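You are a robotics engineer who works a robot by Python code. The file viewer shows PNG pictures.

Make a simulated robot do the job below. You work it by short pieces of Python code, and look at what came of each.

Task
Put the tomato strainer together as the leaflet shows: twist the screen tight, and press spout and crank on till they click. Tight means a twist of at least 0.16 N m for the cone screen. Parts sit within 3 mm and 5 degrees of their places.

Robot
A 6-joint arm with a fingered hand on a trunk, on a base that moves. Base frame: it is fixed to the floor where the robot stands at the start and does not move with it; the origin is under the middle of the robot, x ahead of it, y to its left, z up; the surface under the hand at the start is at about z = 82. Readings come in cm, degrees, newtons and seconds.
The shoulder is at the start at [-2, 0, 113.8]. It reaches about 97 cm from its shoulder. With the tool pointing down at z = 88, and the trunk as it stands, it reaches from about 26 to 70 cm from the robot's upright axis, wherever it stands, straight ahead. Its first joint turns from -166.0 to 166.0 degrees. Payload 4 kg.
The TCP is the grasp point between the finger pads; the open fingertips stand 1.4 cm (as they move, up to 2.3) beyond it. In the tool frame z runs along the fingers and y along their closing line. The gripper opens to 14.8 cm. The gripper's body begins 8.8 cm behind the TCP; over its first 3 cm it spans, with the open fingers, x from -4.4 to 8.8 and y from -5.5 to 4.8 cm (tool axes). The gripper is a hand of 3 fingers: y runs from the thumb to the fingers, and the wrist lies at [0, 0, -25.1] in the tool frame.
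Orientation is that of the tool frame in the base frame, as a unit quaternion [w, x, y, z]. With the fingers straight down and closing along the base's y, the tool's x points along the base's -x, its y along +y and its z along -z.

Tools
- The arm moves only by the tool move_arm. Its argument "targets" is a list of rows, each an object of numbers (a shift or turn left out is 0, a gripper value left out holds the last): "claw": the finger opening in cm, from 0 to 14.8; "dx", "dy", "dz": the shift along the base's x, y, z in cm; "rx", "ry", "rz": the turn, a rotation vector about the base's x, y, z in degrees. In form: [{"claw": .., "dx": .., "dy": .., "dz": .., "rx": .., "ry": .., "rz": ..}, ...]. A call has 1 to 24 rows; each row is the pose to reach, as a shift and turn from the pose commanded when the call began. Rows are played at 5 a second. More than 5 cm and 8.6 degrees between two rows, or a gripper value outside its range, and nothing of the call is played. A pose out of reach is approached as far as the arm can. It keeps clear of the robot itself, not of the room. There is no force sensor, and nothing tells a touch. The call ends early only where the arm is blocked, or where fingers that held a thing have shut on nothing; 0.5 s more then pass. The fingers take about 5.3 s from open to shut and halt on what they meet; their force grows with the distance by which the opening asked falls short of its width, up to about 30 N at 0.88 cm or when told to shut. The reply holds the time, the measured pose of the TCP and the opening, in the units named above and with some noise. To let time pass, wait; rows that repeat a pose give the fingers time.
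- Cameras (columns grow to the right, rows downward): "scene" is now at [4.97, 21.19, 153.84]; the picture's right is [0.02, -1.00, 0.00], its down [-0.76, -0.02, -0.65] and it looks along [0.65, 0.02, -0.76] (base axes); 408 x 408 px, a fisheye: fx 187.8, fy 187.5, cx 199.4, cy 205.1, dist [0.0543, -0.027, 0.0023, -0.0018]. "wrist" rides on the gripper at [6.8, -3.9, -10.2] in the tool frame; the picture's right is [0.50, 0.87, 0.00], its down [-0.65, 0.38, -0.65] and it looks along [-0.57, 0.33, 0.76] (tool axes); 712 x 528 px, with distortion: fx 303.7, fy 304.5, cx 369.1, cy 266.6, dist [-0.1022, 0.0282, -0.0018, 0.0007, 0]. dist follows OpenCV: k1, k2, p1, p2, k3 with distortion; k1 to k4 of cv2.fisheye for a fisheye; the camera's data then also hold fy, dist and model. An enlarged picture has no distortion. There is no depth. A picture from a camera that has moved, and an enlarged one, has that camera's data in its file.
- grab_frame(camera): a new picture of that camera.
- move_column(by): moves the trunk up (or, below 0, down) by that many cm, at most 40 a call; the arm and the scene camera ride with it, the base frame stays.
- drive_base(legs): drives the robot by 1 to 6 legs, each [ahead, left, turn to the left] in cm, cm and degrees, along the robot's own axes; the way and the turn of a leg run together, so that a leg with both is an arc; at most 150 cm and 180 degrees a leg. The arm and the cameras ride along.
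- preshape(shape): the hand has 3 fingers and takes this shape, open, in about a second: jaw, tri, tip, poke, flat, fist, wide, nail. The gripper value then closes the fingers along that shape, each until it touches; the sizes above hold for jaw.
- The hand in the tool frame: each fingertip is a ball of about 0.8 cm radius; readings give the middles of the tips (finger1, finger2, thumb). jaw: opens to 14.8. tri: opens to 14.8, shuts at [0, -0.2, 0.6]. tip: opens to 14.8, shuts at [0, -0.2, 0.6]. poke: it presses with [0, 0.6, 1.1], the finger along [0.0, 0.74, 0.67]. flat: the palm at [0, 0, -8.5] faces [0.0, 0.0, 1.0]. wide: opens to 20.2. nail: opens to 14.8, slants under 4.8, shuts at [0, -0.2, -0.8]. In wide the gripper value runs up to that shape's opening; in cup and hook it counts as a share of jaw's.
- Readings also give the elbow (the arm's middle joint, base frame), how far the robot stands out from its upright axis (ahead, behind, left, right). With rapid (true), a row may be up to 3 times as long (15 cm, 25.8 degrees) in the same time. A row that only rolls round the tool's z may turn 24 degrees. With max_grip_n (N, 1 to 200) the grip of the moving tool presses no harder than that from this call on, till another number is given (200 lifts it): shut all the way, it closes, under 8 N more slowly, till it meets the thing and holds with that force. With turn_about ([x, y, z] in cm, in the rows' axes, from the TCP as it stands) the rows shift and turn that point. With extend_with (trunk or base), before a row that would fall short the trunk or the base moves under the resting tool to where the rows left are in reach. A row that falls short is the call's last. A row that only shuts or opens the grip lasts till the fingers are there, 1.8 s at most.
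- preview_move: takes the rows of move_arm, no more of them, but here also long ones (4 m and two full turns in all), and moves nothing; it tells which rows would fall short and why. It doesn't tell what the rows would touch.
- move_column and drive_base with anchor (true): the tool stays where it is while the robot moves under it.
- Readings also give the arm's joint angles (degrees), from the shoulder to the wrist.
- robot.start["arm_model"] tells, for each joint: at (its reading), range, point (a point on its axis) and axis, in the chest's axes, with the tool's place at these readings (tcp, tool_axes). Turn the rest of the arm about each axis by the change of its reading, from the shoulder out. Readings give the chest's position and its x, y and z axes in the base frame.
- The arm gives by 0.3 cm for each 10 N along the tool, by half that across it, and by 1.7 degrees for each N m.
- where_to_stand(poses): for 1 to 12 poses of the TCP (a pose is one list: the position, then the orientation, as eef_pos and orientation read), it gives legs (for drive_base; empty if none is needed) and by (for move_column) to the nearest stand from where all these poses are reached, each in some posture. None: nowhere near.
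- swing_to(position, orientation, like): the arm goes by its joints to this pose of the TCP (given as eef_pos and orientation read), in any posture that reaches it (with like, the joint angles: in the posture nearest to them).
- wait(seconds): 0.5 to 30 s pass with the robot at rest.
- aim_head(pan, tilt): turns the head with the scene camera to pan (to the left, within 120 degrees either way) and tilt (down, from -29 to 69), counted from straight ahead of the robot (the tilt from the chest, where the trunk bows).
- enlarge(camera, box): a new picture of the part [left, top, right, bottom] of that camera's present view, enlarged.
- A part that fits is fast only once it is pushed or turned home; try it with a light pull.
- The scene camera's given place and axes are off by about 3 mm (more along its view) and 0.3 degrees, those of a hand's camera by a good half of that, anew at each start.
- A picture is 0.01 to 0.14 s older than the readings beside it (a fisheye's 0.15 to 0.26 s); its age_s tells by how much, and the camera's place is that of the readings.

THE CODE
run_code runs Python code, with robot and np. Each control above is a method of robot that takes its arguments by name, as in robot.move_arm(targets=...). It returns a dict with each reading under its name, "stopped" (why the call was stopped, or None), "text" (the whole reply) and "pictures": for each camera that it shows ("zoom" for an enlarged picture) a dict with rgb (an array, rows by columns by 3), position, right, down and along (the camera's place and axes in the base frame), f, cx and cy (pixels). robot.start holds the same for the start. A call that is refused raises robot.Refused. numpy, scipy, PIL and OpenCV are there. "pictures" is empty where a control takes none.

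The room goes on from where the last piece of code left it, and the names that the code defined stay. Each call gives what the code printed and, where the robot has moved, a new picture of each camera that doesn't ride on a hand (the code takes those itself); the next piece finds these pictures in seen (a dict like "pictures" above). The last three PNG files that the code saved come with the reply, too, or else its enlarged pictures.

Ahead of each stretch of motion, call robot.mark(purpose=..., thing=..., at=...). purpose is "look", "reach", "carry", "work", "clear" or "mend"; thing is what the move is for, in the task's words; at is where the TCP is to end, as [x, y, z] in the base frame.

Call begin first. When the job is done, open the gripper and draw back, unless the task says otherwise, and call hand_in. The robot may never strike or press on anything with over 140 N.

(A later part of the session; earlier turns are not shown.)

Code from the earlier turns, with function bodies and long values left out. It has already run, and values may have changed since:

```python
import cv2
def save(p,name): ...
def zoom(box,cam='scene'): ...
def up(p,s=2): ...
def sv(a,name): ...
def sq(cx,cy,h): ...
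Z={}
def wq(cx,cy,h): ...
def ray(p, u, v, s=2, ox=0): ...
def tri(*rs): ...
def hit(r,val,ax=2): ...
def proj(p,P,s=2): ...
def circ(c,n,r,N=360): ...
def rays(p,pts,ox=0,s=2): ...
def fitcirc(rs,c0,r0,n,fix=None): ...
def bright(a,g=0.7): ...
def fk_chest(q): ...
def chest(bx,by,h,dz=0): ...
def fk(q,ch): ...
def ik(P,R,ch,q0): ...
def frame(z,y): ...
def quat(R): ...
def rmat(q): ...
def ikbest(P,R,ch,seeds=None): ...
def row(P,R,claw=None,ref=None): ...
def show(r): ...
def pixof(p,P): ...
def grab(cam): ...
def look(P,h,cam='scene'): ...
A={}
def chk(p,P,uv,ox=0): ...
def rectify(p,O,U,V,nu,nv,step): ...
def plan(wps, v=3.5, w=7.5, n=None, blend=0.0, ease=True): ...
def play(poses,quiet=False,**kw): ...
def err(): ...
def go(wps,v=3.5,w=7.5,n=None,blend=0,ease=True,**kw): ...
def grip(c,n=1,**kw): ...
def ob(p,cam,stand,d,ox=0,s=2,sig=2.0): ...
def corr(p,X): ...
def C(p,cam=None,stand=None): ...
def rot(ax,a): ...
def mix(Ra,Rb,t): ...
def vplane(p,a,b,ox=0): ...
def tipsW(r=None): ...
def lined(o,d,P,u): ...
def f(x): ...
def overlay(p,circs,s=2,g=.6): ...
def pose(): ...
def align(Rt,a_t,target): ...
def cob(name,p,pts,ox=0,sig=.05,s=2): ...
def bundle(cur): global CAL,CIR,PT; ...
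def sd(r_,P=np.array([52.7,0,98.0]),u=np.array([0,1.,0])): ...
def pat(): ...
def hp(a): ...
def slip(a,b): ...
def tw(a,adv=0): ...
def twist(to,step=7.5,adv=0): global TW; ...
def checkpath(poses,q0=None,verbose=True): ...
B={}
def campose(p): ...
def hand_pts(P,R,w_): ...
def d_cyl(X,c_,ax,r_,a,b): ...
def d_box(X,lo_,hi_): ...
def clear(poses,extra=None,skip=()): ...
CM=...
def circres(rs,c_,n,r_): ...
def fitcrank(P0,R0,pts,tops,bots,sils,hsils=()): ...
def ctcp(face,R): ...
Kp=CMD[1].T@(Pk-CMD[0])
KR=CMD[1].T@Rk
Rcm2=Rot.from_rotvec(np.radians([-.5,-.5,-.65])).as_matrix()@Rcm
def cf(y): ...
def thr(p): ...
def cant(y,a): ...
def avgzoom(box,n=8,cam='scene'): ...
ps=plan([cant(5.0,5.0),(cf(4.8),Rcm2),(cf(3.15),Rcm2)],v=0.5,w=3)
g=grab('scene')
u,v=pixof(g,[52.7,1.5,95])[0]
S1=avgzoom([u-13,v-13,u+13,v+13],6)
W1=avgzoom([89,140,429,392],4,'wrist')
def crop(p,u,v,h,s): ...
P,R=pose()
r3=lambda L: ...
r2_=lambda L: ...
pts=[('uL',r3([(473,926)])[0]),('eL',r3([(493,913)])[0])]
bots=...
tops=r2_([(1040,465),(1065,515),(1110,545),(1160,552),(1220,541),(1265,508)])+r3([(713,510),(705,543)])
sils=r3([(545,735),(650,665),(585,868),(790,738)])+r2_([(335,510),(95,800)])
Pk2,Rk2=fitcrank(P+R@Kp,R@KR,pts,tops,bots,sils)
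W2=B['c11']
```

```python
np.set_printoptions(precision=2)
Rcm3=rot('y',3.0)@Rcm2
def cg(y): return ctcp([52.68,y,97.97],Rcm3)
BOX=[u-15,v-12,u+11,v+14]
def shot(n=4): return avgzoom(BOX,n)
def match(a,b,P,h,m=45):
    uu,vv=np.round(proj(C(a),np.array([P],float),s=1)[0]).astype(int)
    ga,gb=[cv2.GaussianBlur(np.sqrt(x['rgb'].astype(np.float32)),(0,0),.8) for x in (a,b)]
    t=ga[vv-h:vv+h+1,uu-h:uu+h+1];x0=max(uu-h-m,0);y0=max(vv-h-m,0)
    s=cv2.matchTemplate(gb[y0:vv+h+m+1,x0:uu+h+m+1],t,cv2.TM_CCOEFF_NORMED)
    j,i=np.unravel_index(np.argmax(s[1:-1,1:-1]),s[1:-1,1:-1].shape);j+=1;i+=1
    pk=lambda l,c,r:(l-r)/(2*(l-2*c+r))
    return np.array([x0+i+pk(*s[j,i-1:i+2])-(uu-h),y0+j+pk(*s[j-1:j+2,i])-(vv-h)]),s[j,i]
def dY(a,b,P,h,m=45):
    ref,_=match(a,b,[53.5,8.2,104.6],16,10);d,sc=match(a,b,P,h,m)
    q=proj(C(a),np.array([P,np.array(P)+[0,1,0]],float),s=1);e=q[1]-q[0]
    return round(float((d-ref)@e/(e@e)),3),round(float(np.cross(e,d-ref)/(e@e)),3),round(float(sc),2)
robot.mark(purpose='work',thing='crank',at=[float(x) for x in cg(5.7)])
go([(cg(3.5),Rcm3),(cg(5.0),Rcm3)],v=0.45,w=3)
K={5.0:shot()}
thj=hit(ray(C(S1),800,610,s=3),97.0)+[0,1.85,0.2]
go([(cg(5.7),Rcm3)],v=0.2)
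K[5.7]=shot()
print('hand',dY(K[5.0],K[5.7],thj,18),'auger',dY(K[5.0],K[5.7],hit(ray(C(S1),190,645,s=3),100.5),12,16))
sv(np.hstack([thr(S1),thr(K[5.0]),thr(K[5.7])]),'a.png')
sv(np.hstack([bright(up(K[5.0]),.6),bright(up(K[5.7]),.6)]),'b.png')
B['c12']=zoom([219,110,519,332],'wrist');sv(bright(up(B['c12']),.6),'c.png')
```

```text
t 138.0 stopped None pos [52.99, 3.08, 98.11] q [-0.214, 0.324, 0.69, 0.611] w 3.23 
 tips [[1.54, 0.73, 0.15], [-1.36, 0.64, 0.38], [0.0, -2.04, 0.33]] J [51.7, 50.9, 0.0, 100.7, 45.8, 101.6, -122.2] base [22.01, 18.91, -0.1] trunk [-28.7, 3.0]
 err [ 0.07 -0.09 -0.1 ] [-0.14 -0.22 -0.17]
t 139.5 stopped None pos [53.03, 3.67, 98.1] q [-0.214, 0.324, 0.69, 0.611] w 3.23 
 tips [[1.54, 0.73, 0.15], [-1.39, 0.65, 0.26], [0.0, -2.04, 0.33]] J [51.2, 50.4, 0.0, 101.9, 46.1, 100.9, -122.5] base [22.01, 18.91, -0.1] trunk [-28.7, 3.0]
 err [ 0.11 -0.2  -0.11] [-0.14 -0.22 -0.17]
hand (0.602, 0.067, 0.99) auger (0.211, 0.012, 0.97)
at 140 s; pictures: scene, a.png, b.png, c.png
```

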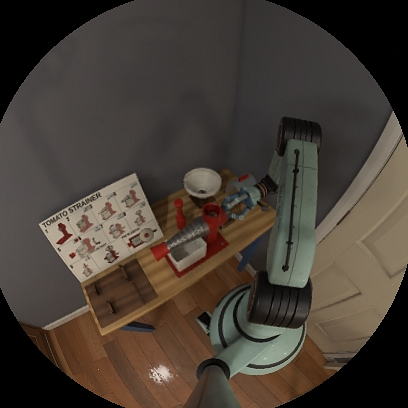

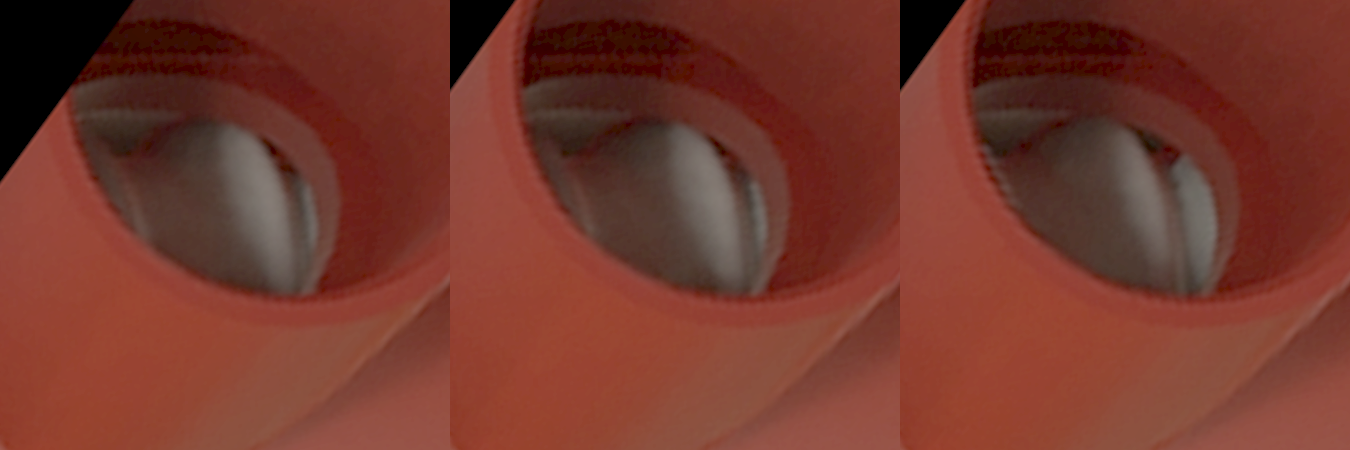

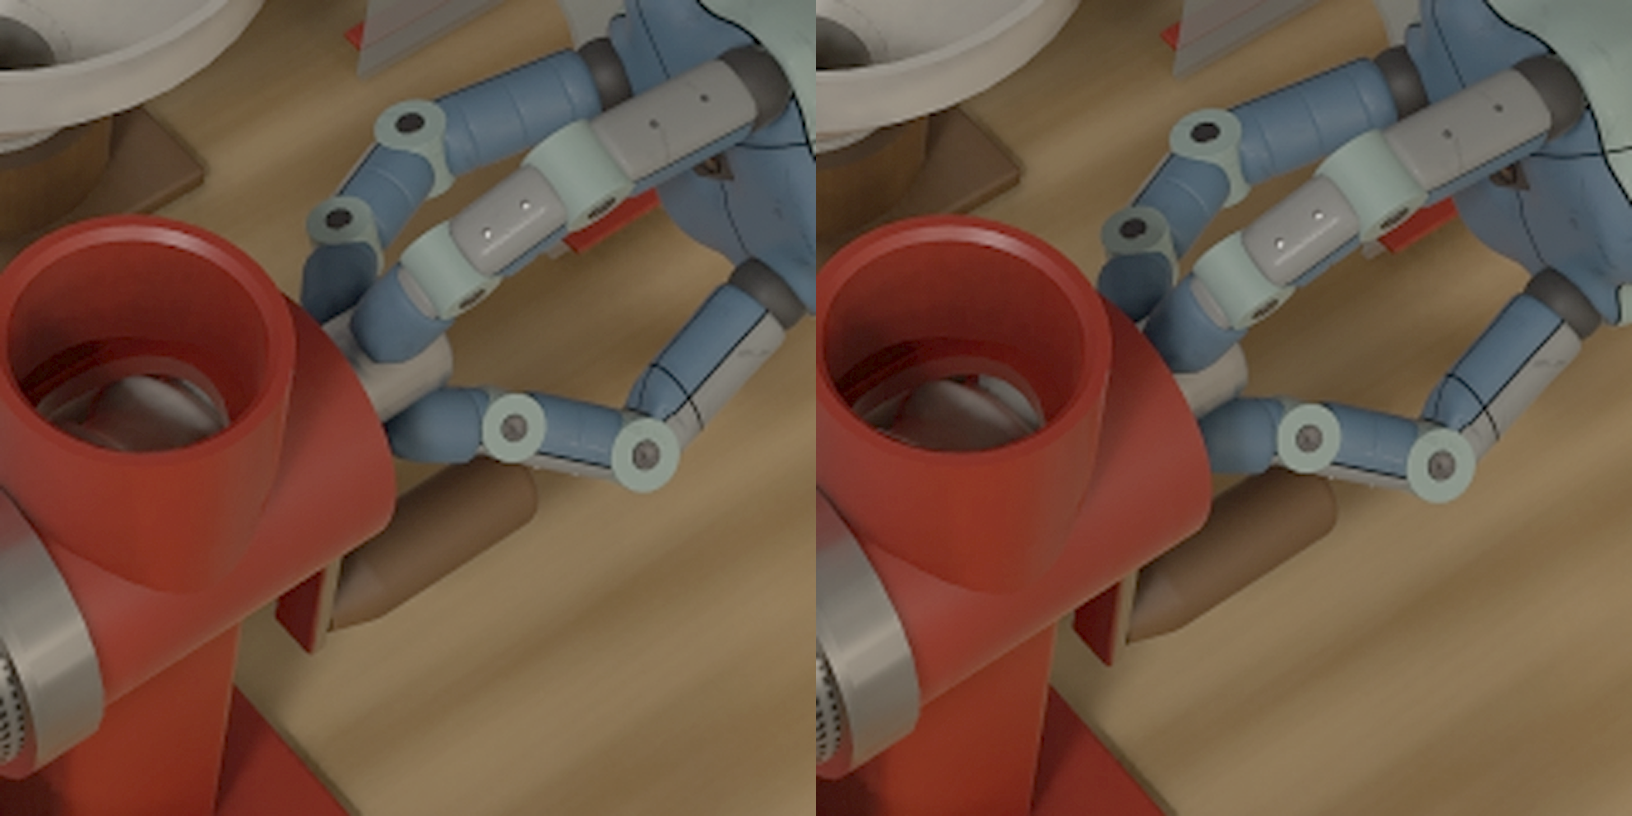

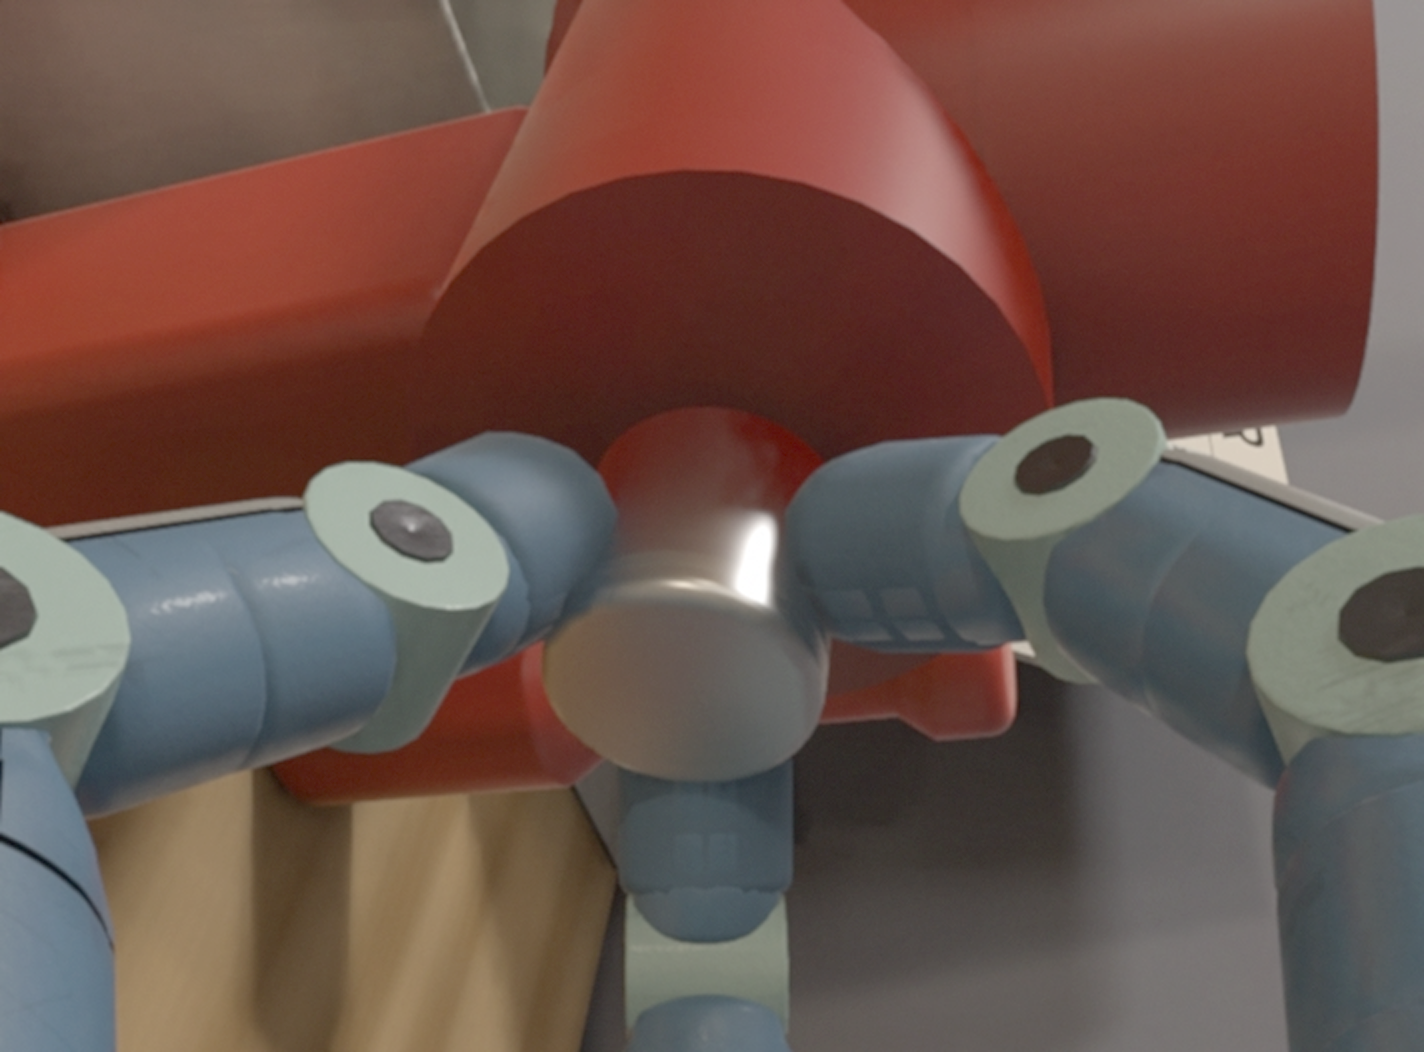

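```python
print('ref shift',match(K[5.0],K[5.7],[53.5,8.2,104.6],16,10))
print(K[5.0]['position'],K[5.7]['position'])
K['5.7b']=shot()
hP=hit(ray(C(K[5.0]),520,500,s=2),88.2);aP=hit(ray(C(K[5.0]),305,635,s=2),87.3);bP=hit(ray(C(K[5.0]),435,370,s=2),98.3)
auP=hit(ray(C(S1),190,645,s=3),100.5)
for k in (5.7,'5.7b'):
    print(k,'hand',dY(K[5.0],K[k],thj,18),'handle',dY(K[5.0],K[k],hP,12),'arm end',dY(K[5.0],K[k],aP,12),'auger',dY(K[5.0],K[k],auP,12,16))
for k in ('c5s','c6s','c7s','c8s','c9s','c10s','c11s'):
    print(k,B[k]['position'],'hand',dY(B['c6s'],B[k],thj,18),'arm end',dY(B['c6s'],B[k],aP+[0,0,0],12),'auger',dY(B['c6s'],B[k],auP,12,18))
sv(np.hstack([thr(B[k]) for k in ('c7s','c8s','c9s')]),'a.png')
sv(bright(up(A['wauger']),.7),'b.png');sv(bright(up(Z['atip']),.7),'c.png')
```

```text
ref shift (array([-0.08,  0.04]), np.float32(0.99923885))
[ 25.24  35.25 153.5 ] [ 25.24  35.24 153.5 ]
5.7 hand (0.602, 0.067, 0.99) handle (0.581, -0.007, 0.99) arm end (0.59, -0.013, 0.99) auger (0.211, 0.012, 0.97)
5.7b hand (0.602, 0.067, 0.99) handle (0.58, -0.006, 0.99) arm end (0.592, -0.014, 0.99) auger (0.209, 0.011, 0.97)
c5s [ 25.24  35.25 153.5 ] hand (-1.824, -0.233, 0.98) arm end (-1.794, -0.298, 0.94) auger (0.012, -0.003, 1.0)
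c6s [ 25.22  35.25 153.5 ] hand (-0.001, 0.0, 1.0) arm end (-0.001, -0.0, 1.0) auger (0.002, -0.002, 1.0)
c7s [ 25.2   35.1  153.52] hand (1.076, -0.092, 0.98) arm end (0.91, 0.011, 0.97) auger (-0.487, -0.311, 0.91)
c8s [ 25.21  34.98 153.53] hand (1.096, -0.125, 0.98) arm end (0.872, -0.023, 0.97) auger (-0.51, -0.294, 0.92)
c9s [ 25.23  35.26 153.5 ] hand (0.673, -0.033, 0.99) arm end (0.607, 0.06, 0.99) auger (-0.477, -0.257, 0.9)
c10s [ 25.19  35.29 153.5 ] hand (-0.108, 0.084, 0.93) arm end (-0.736, 0.205, 0.97) auger (0.048, -0.02, 0.99)
c11s [ 25.24  35.25 153.5 ] hand (-1.666, -0.009, 0.99) arm end (-1.709, 0.408, 0.97) auger (0.03, 0.019, 1.0)
at 140 s; pictures: a.png, b.png, c.png
```

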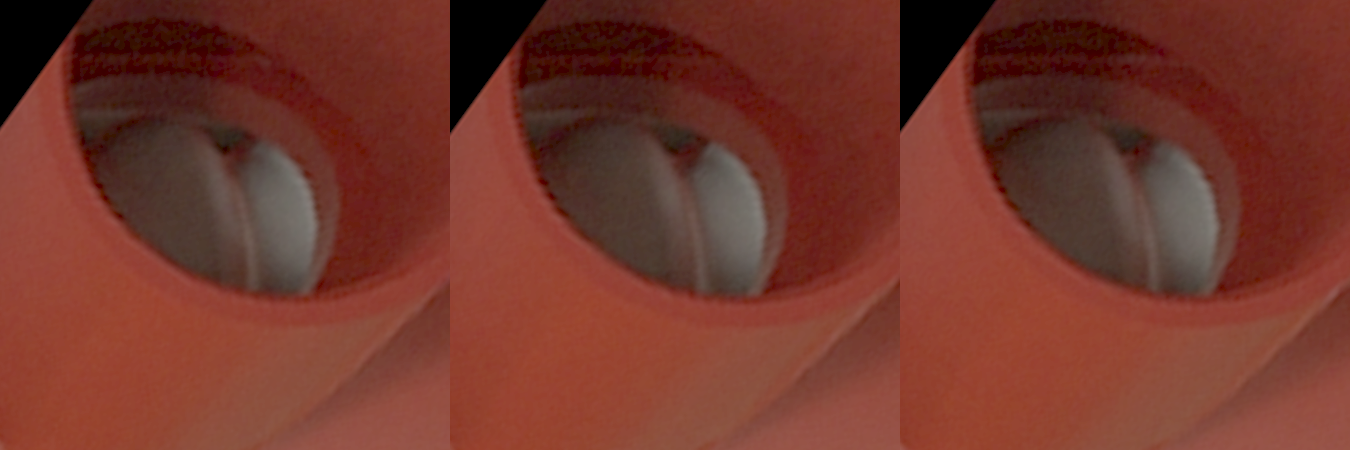

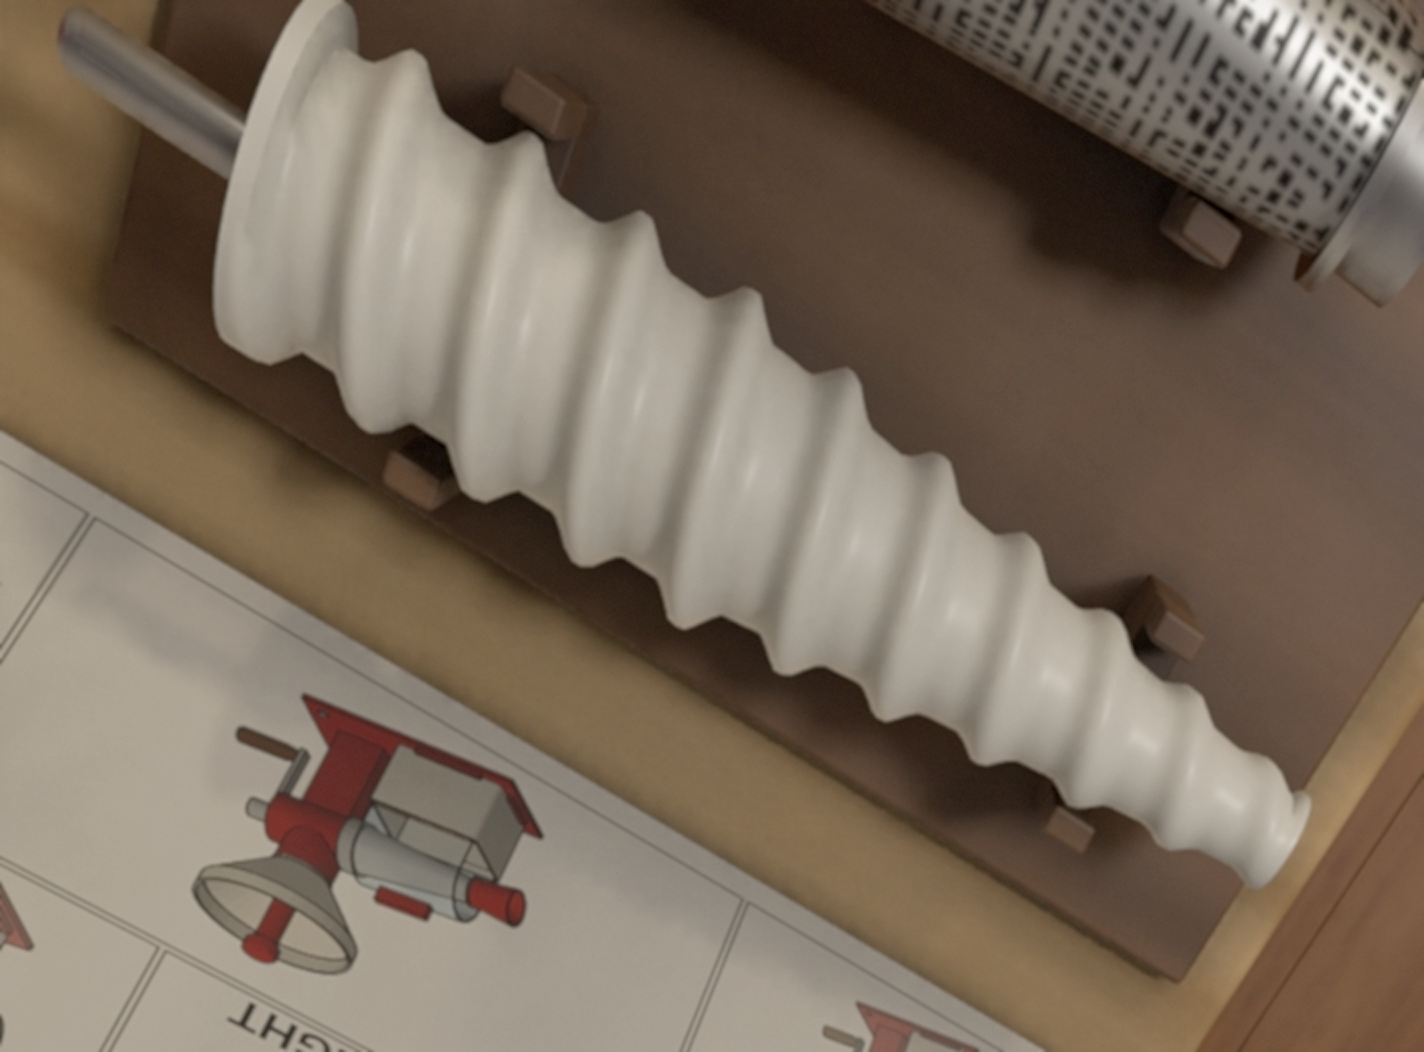

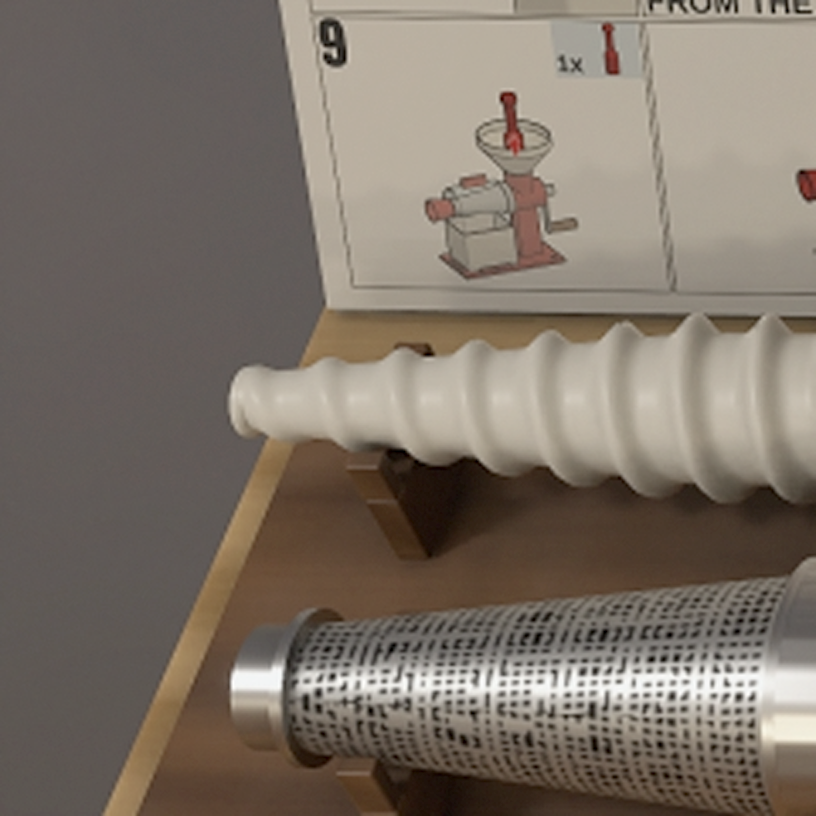

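```python
g=grab('scene');uu,vv=pixof(g,[52.7,4.8,98])[0]
S2=avgzoom([uu-13,vv-13,uu+13,vv+13],10);C(S2)
W3=avgzoom([279,135,459,283],6,'wrist');C(W3)
print(S2['f'],W3['f'],W3['rgb'].shape)
ax=[0,1,0]
cs=[([52.65,5.97,98.05],ax,3.35),([52.65,5.6,98.05],ax,1.31),([52.65,3.02,98.05],ax,1.29)]
im=overlay(S2,cs,s=6);sv(im[624:1824,624:1824],'a.png')
sv(overlay(W3,cs,s=2),'b.png')
sv(np.vstack([np.hstack([bright(B[k]['rgb'][:520],.6) for k in ks]) for ks in (['p2','p3'],['p4','p5'],['p6','p7'])]) if B['p7']['rgb'].shape[1]==712 and B['p3']['rgb'].shape[1]==712 else np.hstack([bright(B[k]['rgb'][:408],.6) for k in ['p3','p4','p5','p6','p7']]),'c.png')
for k in ['p2','p3','p4','p5','p6','p7']: print(k,B[k]['rgb'].shape,B[k]['position'])
```

```text
1522.0 1056.6 (526, 712, 3)
p2 (526, 712, 3) [44.96 45.36 99.5 ]
p3 (526, 712, 3) [44.96 45.36 99.5 ]
p4 (526, 712, 3) [44.62 44.08 99.6 ]
p5 (526, 712, 3) [44.73 42.7  99.75]
p6 (526, 712, 3) [44.76 42.71 99.63]
p7 (526, 712, 3) [44.83 42.84 99.75]
at 140 s; pictures: a.png, b.png, c.png
```

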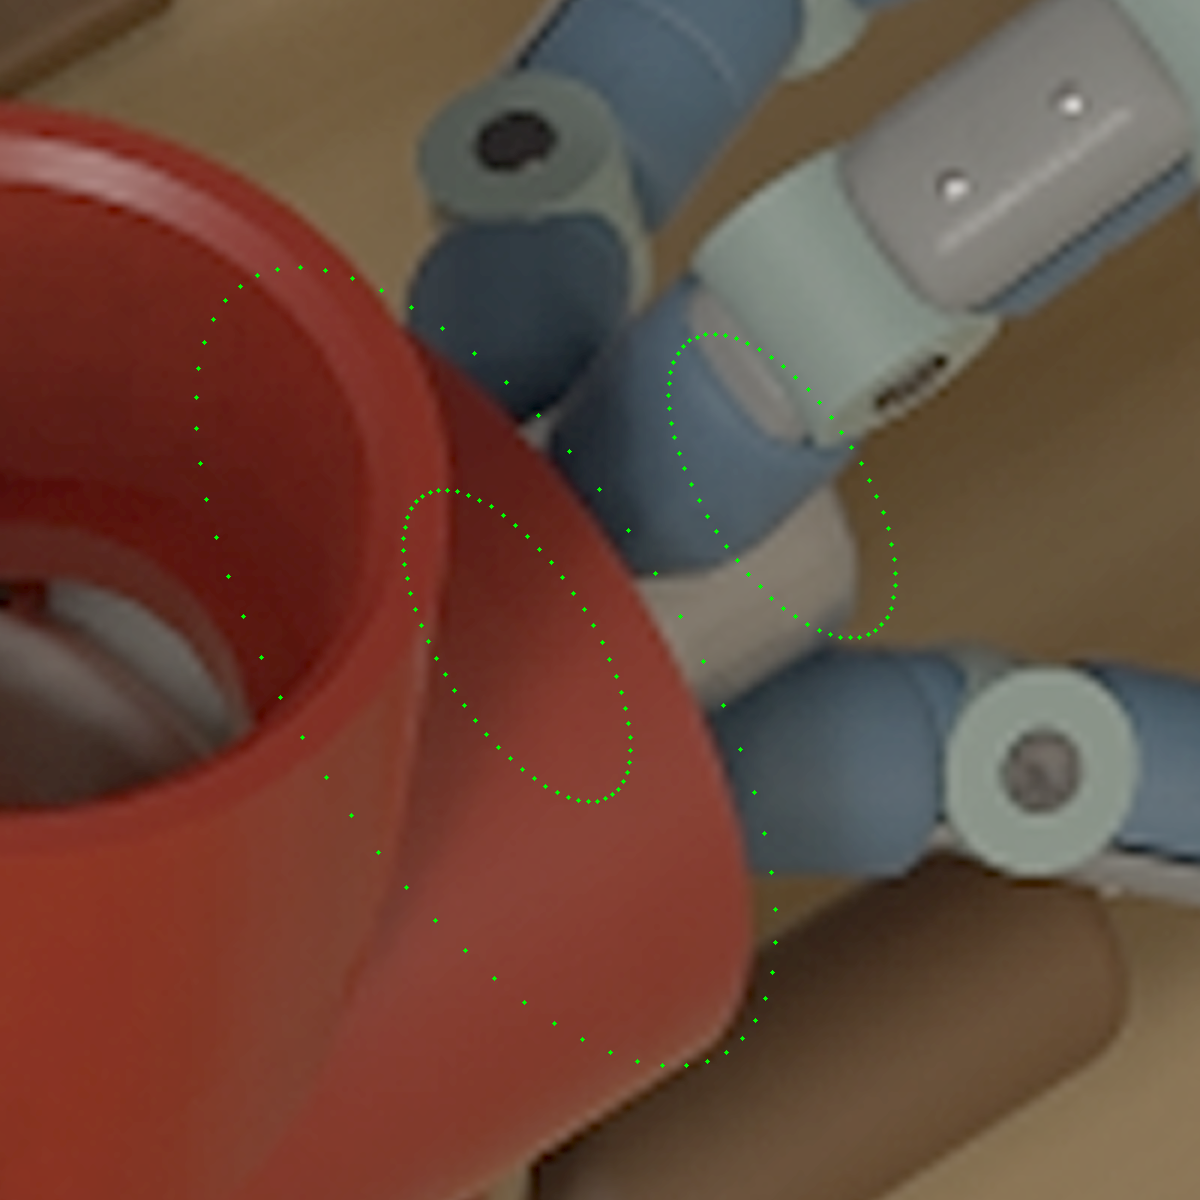

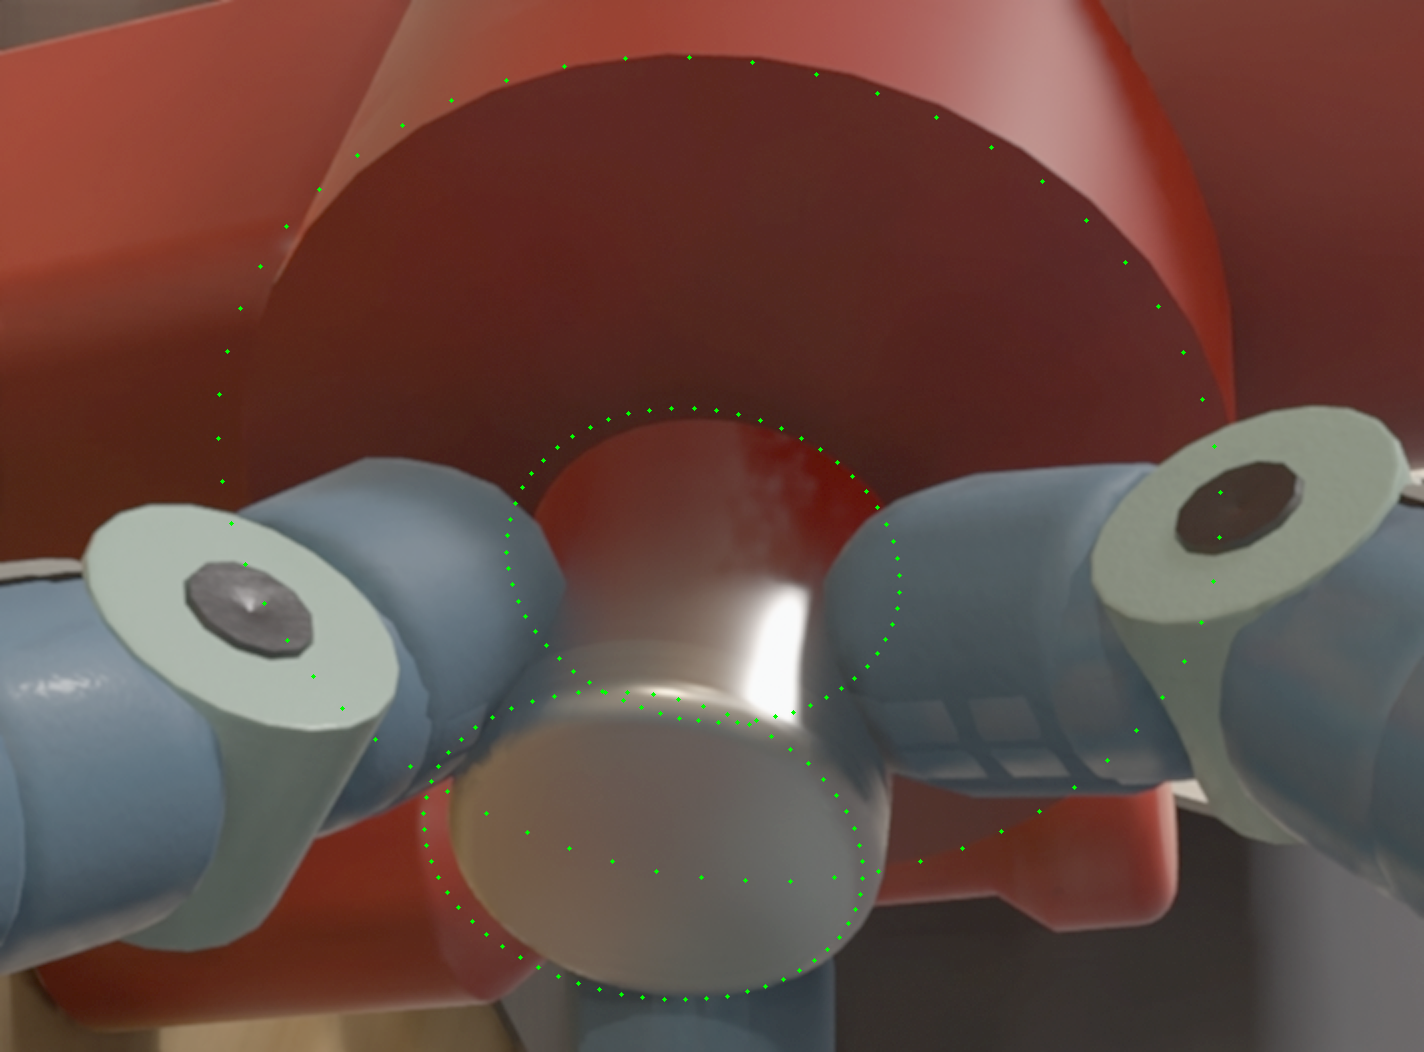

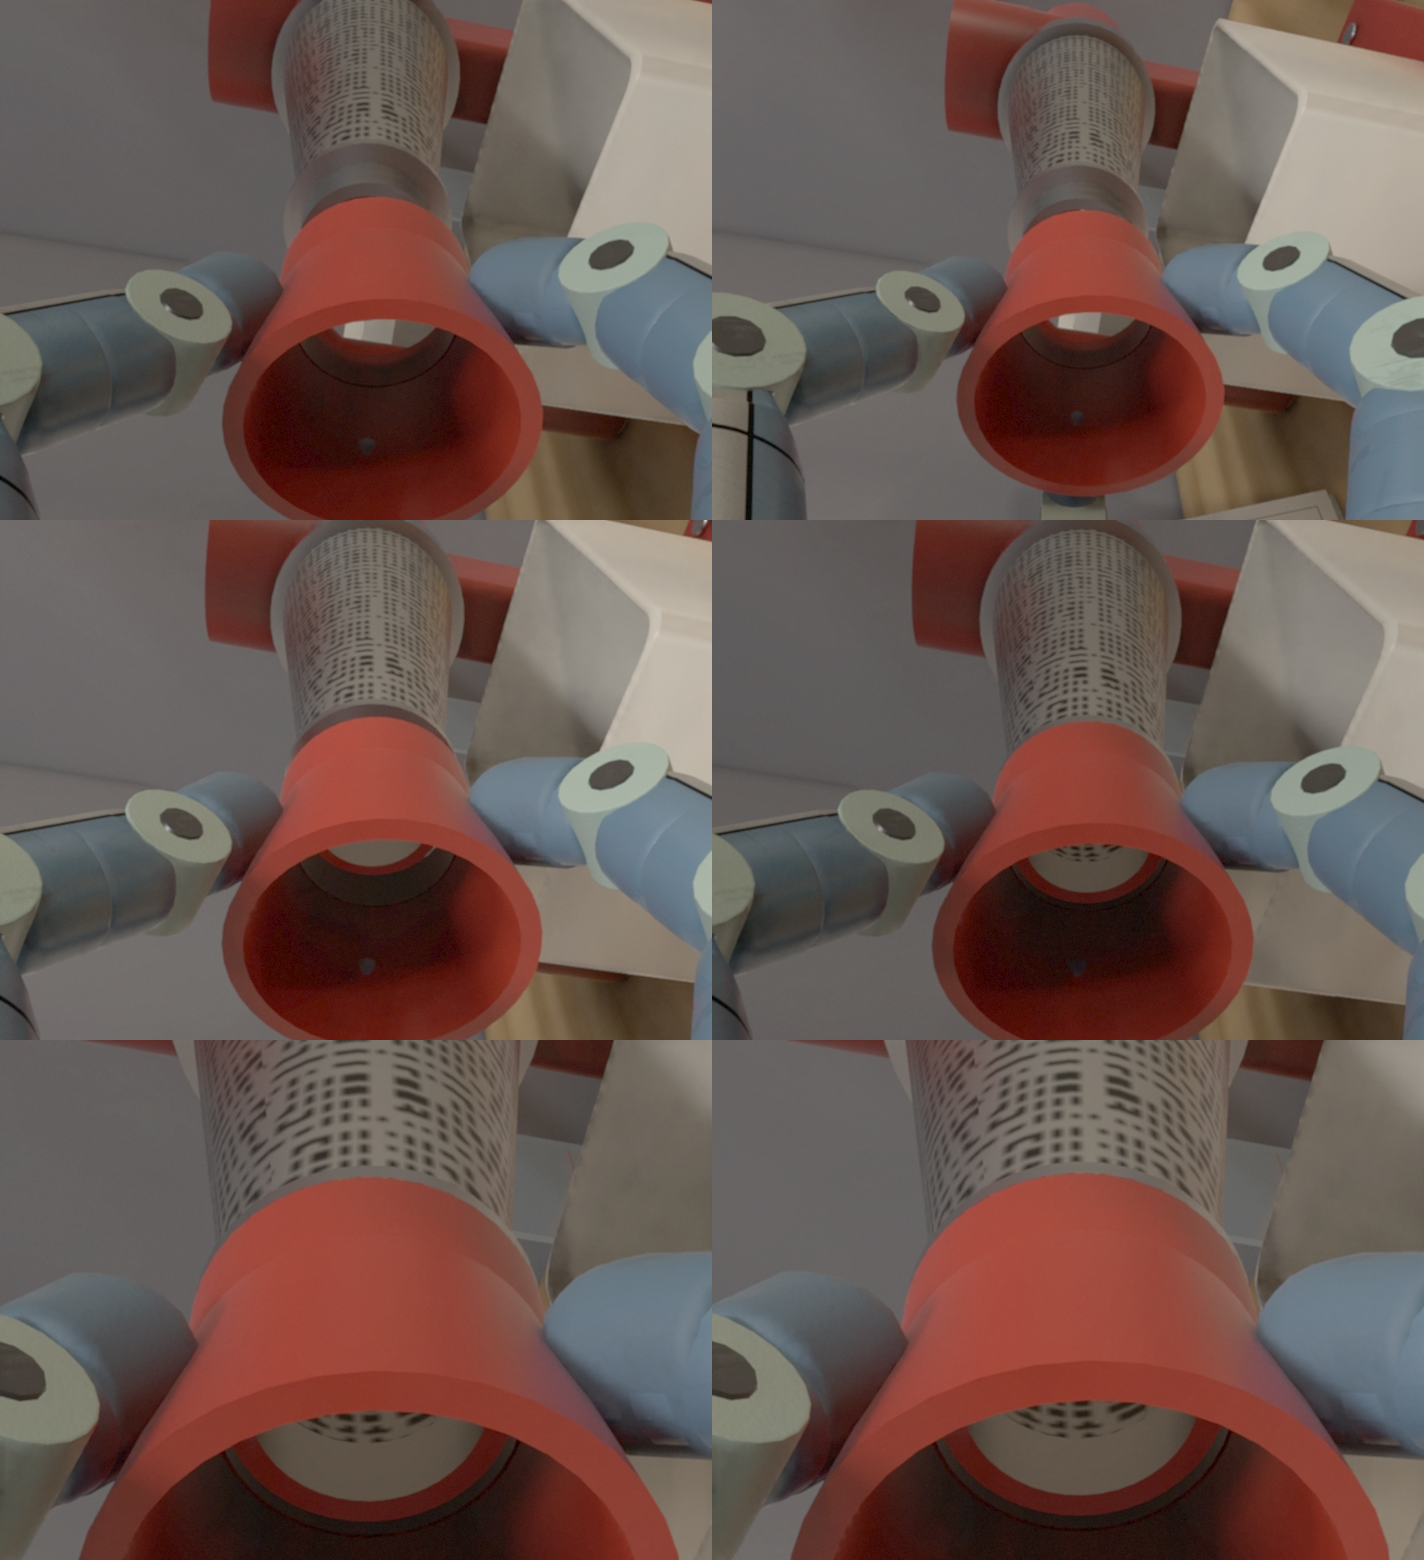

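```python
robot.mark(purpose='work',thing='crank',at=[float(x) for x in cg(5.3)])
go([(cg(5.3),Rcm3)],n=2)
K['pull']=shot()
for k in ('pull',):
    print(k,'hand',dY(K[5.0],K[k],thj,18),'handle',dY(K[5.0],K[k],hP,12),'arm end',dY(K[5.0],K[k],aP,12),'auger',dY(K[5.0],K[k],auP,12,16),'ref',match(K[5.0],K[k],[53.5,8.2,104.6],16,10)[0])
sv(np.hstack([thr(K[5.0]),thr(K[5.7]),thr(K['pull'])]),'a.png')
```

```text
t 140.4 stopped None pos [53.01, 3.47, 98.13] q [-0.214, 0.324, 0.69, 0.611] w 3.27 
 tips [[1.54, 0.73, 0.15], [-1.39, 0.65, 0.26], [0.0, -2.04, 0.33]] J [51.5, 50.7, 0.0, 101.3, 45.9, 101.2, -122.3] base [22.01, 18.91, -0.1] trunk [-28.7, 3.0]
 err [ 0.09 -0.   -0.08] [-0.14 -0.22 -0.17]
pull hand (0.292, 0.058, 0.99) handle (0.302, -0.066, 0.99) arm end (0.284, -0.053, 0.99) auger (0.209, 0.012, 0.97) ref [-0.14  0.07]
at 140 s; pictures: scene, a.png
```

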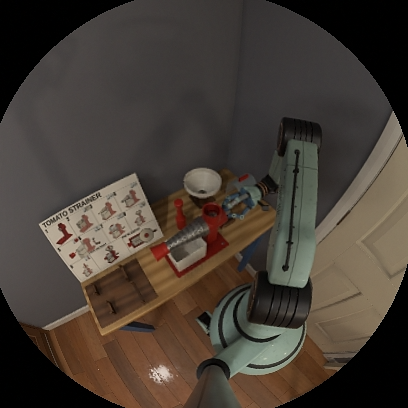

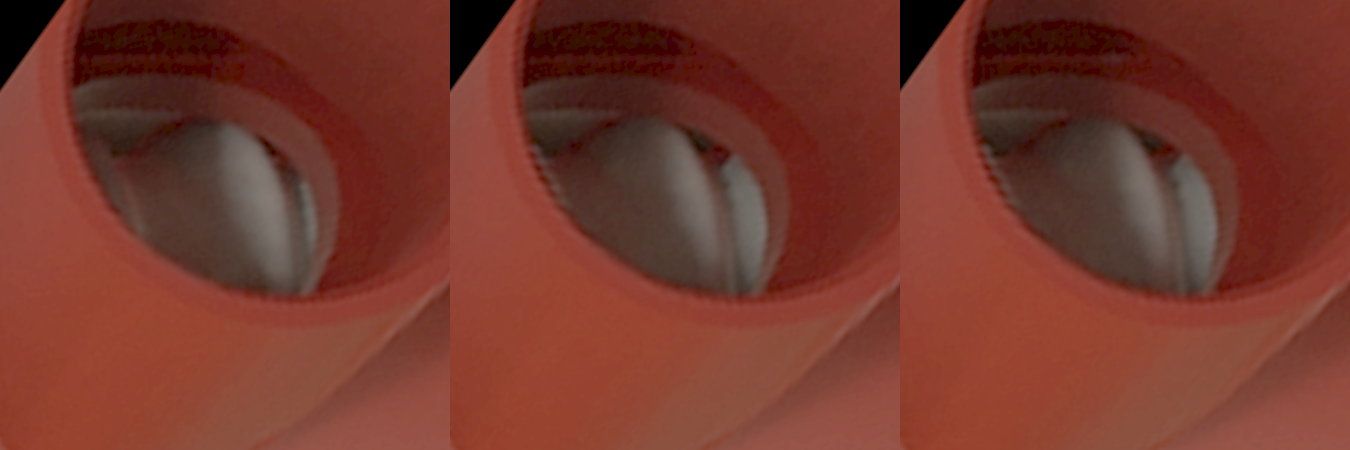

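```python
def cant3(y,a):
    piv=np.array([52.68,y-0.75,97.97]);Qx=rot('x',-a);return (piv+Qx@(cg(y)-piv),Qx@Rcm3,0.0)
def rep(k):
    K[k]=shot()
    a=dY(K[5.0],K[k],auP,12,14)
    print(k,'cam',K[k]['position'],'hand',dY(K[5.0],K[k],thj,18),'handle',dY(K[5.0],K[k],hP,12),'arm end',dY(K[5.0],K[k],aP,12),'auger',a)
    return a[0]
robot.mark(purpose='mend',thing='crank',at=[float(x) for x in cg(3.3)])
ps=plan([cant3(5.35,9.0)],n=3)
ps+=[cant3(y,9.0) for y in (5.15,4.95,4.8)]+[cant3(4.7,6),cant3(4.5,2.5)]+[(cg(y),Rcm3,0.0) for y in (4.1,3.6,3.3)]
play(ps)
rep('clear2')
B['c13']=zoom([219,110,519,332],'wrist')
sv(np.hstack([thr(K[5.0]),thr(K['clear2']),thr(K['pull'])]),'a.png')
sv(np.hstack([bright(up(S1),.6),bright(up(K['clear2']),.6)]),'b.png');sv(bright(up(B['c13']),.6),'c.png')
```

```text
t 143.1 stopped None pos [52.95, 1.4, 98.09] q [-0.217, 0.325, 0.69, 0.609] w 3.24 
 tips [[1.54, 0.73, 0.15], [-1.42, 0.73, 0.31], [0.0, -2.04, 0.33]] J [52.8, 52.1, 0.0, 97.6, 44.9, 103.2, -121.0] base [22.01, 18.91, -0.1] trunk [-28.7, 3.0]
 err [ 0.03 -0.07 -0.12] [-0.21  0.16  0.01]
clear2 cam [ 25.24  35.24 153.5 ] hand (-1.614, 0.052, 0.98) handle (-1.632, -0.035, 0.99) arm end (-1.643, -0.061, 0.96) auger (0.027, -0.002, 1.0)
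at 143 s; pictures: scene, a.png, b.png, c.png
```

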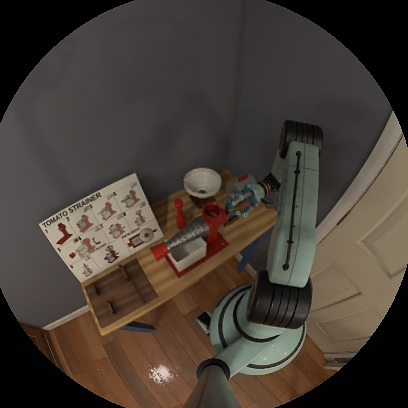

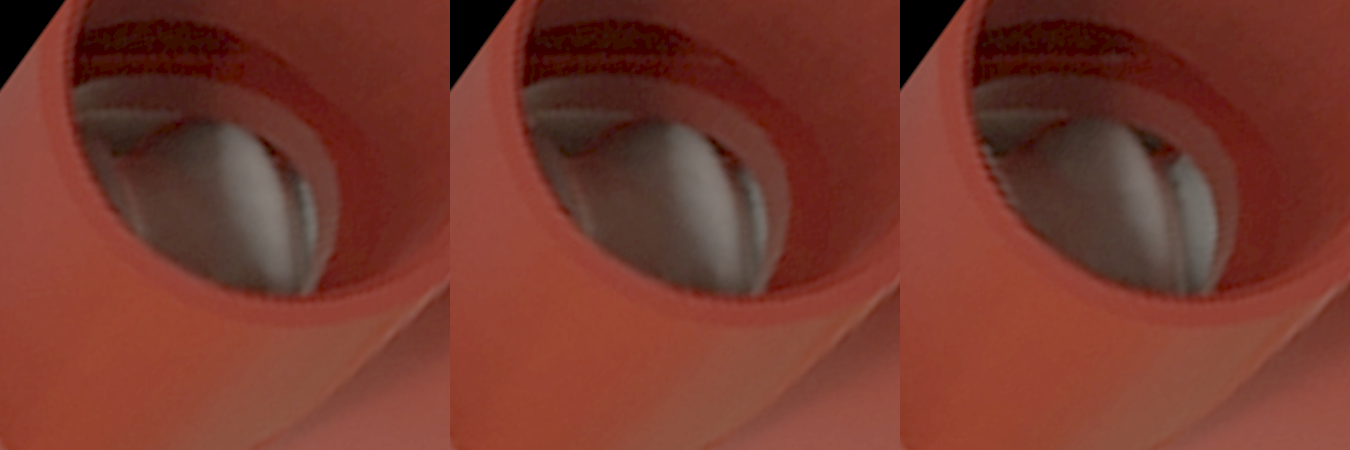

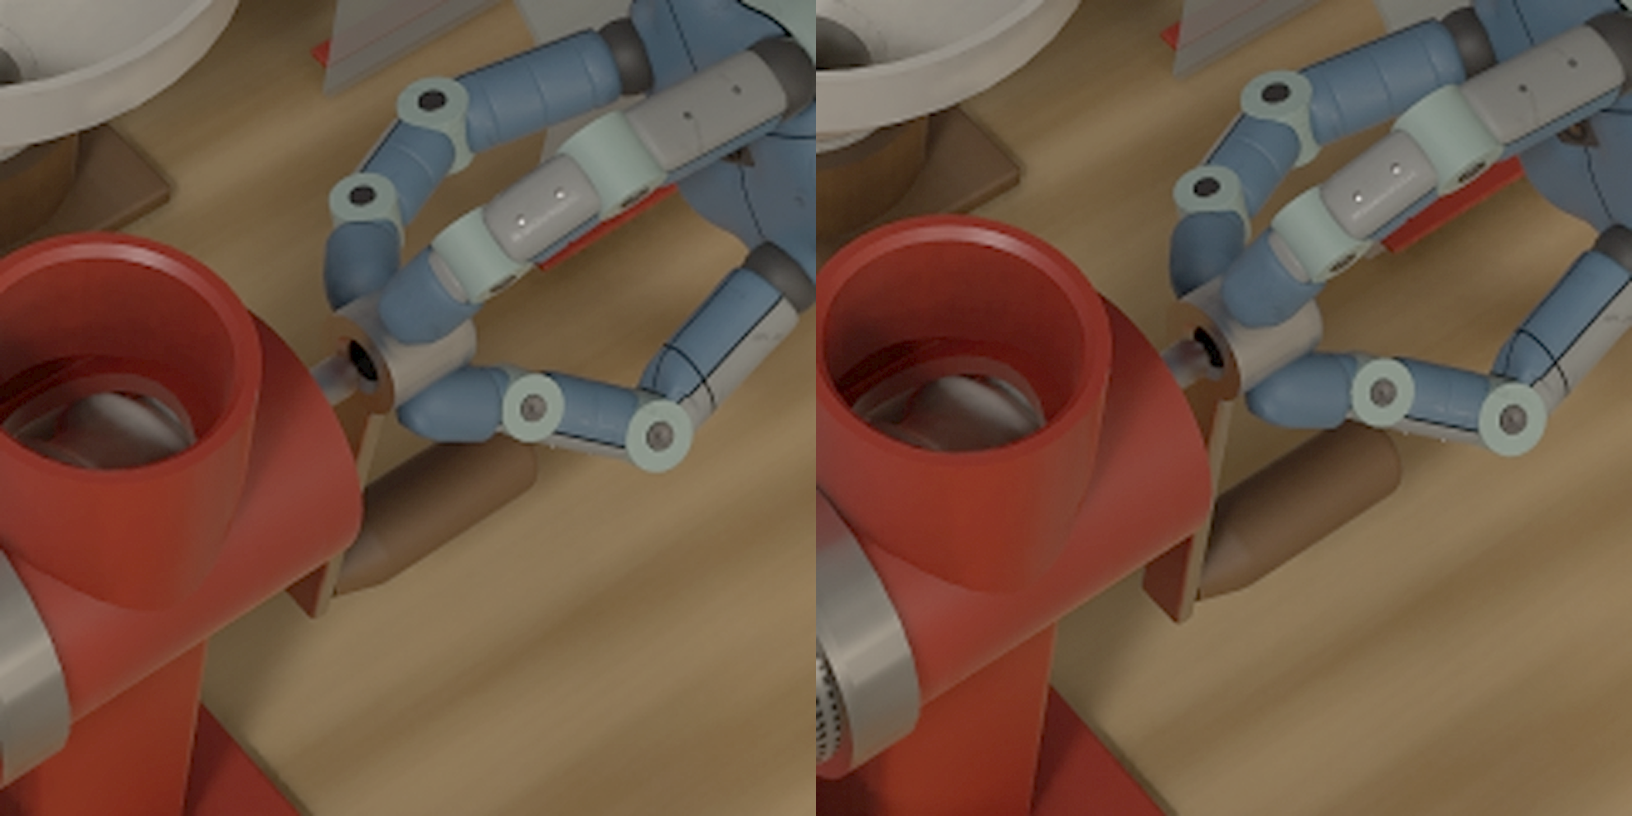

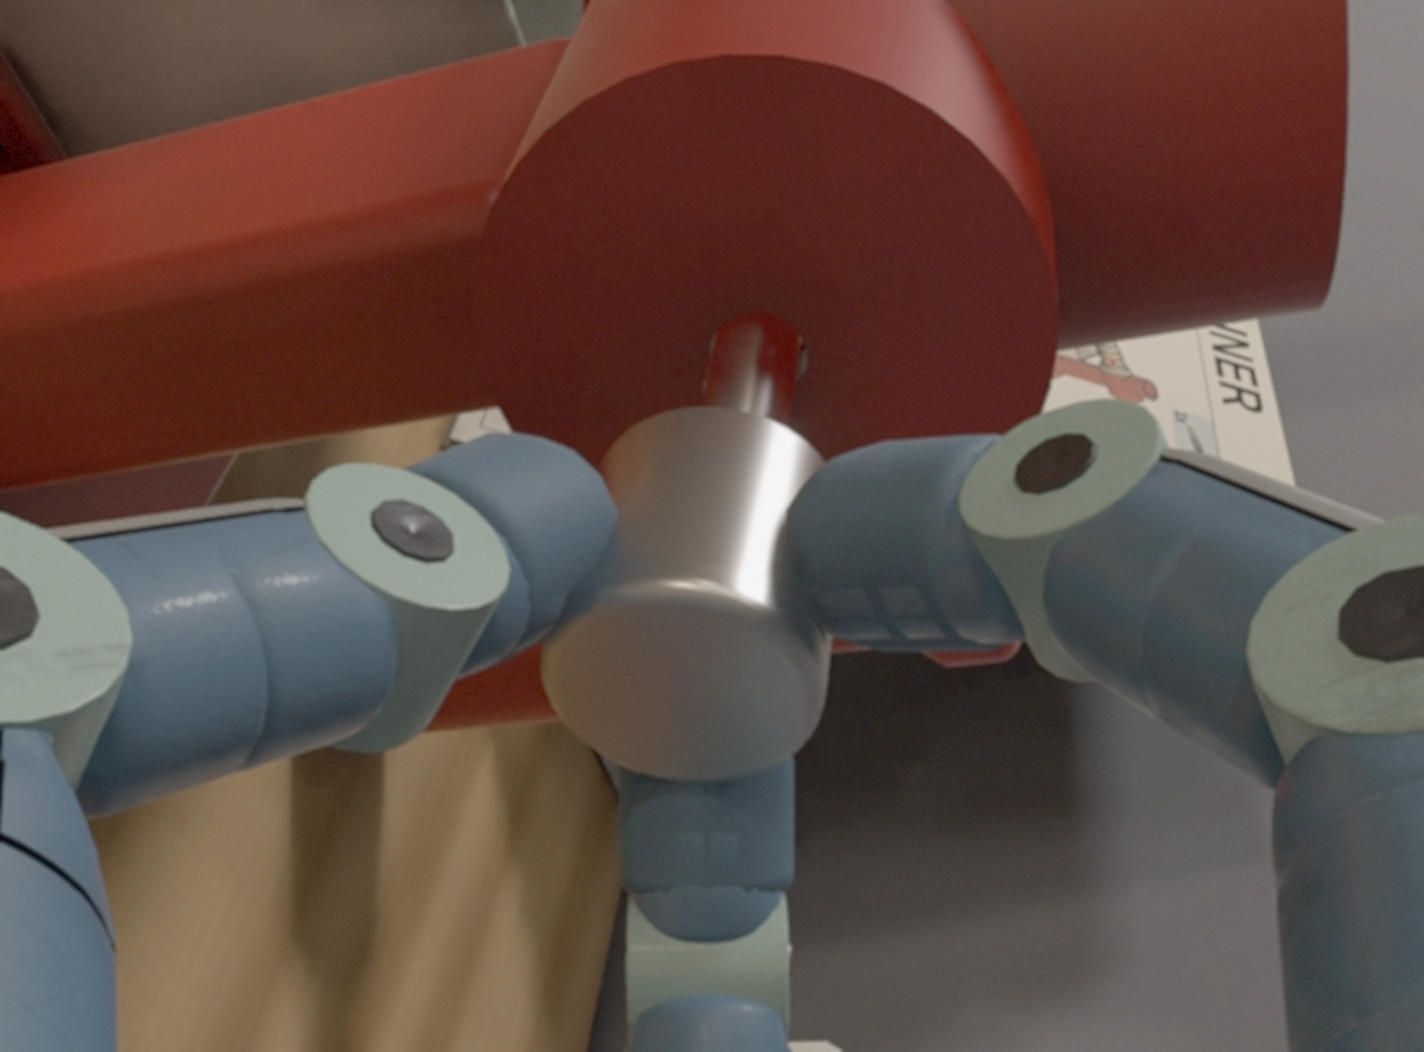

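```python
robot.mark(purpose='work',thing='crank',at=[float(x) for x in cg(5.7)])
go([(cg(5.55),Rcm3)],v=0.45)
rep('on3')
go([(cg(5.6)+[0,0,-1.0],Rcm3)],n=4)
rep('load')
B['c14']=zoom([219,110,519,332],'wrist')
sv(np.hstack([thr(K['clear2']),thr(K['on3']),thr(K['load'])]),'a.png')
sv(np.hstack([bright(up(K['on3']),.6),bright(up(K['load']),.6)]),'b.png');sv(bright(up(B['c14']),.6),'c.png')
```

```text
t 144.8 stopped None pos [52.92, 3.71, 98.18] q [-0.216, 0.324, 0.69, 0.61] w 3.24 
 tips [[1.54, 0.73, 0.15], [-1.42, 0.73, 0.31], [0.0, -2.04, 0.33]] J [51.2, 50.5, 0.0, 101.7, 46.0, 101.0, -122.2] base [22.01, 18.9, -0.1] trunk [-28.7, 3.0]
 err [-0.   -0.01 -0.03] [-0.14 -0.03 -0.  ]
on3 cam [ 25.22  35.25 153.5 ] hand (0.503, -0.025, 0.99) handle (0.495, -0.108, 0.99) arm end (0.51, -0.137, 0.99) auger (0.225, -0.027, 0.95)
t 146.1 stopped None pos [52.91, 3.64, 97.77] q [-0.218, 0.323, 0.686, 0.615] w 3.13 
 tips [[1.82, 0.96, 0.31], [-1.12, 1.03, 0.26], [-0.03, -1.68, 0.18]] J [51.2, 51.7, 0.0, 101.0, 46.0, 101.3, -122.5] base [22.0, 18.91, -0.1] trunk [-28.7, 3.0]
 err [-0.01 -0.13  0.56] [ 0.63 -0.03 -0.06]
load cam [ 25.1   35.29 153.5 ] hand (0.664, 0.003, 0.98) handle (2.135, 0.875, 0.87) arm end (0.728, 0.614, 0.75) auger (0.208, -0.049, 0.96)
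at 146 s; pictures: scene, a.png, b.png, c.png
```

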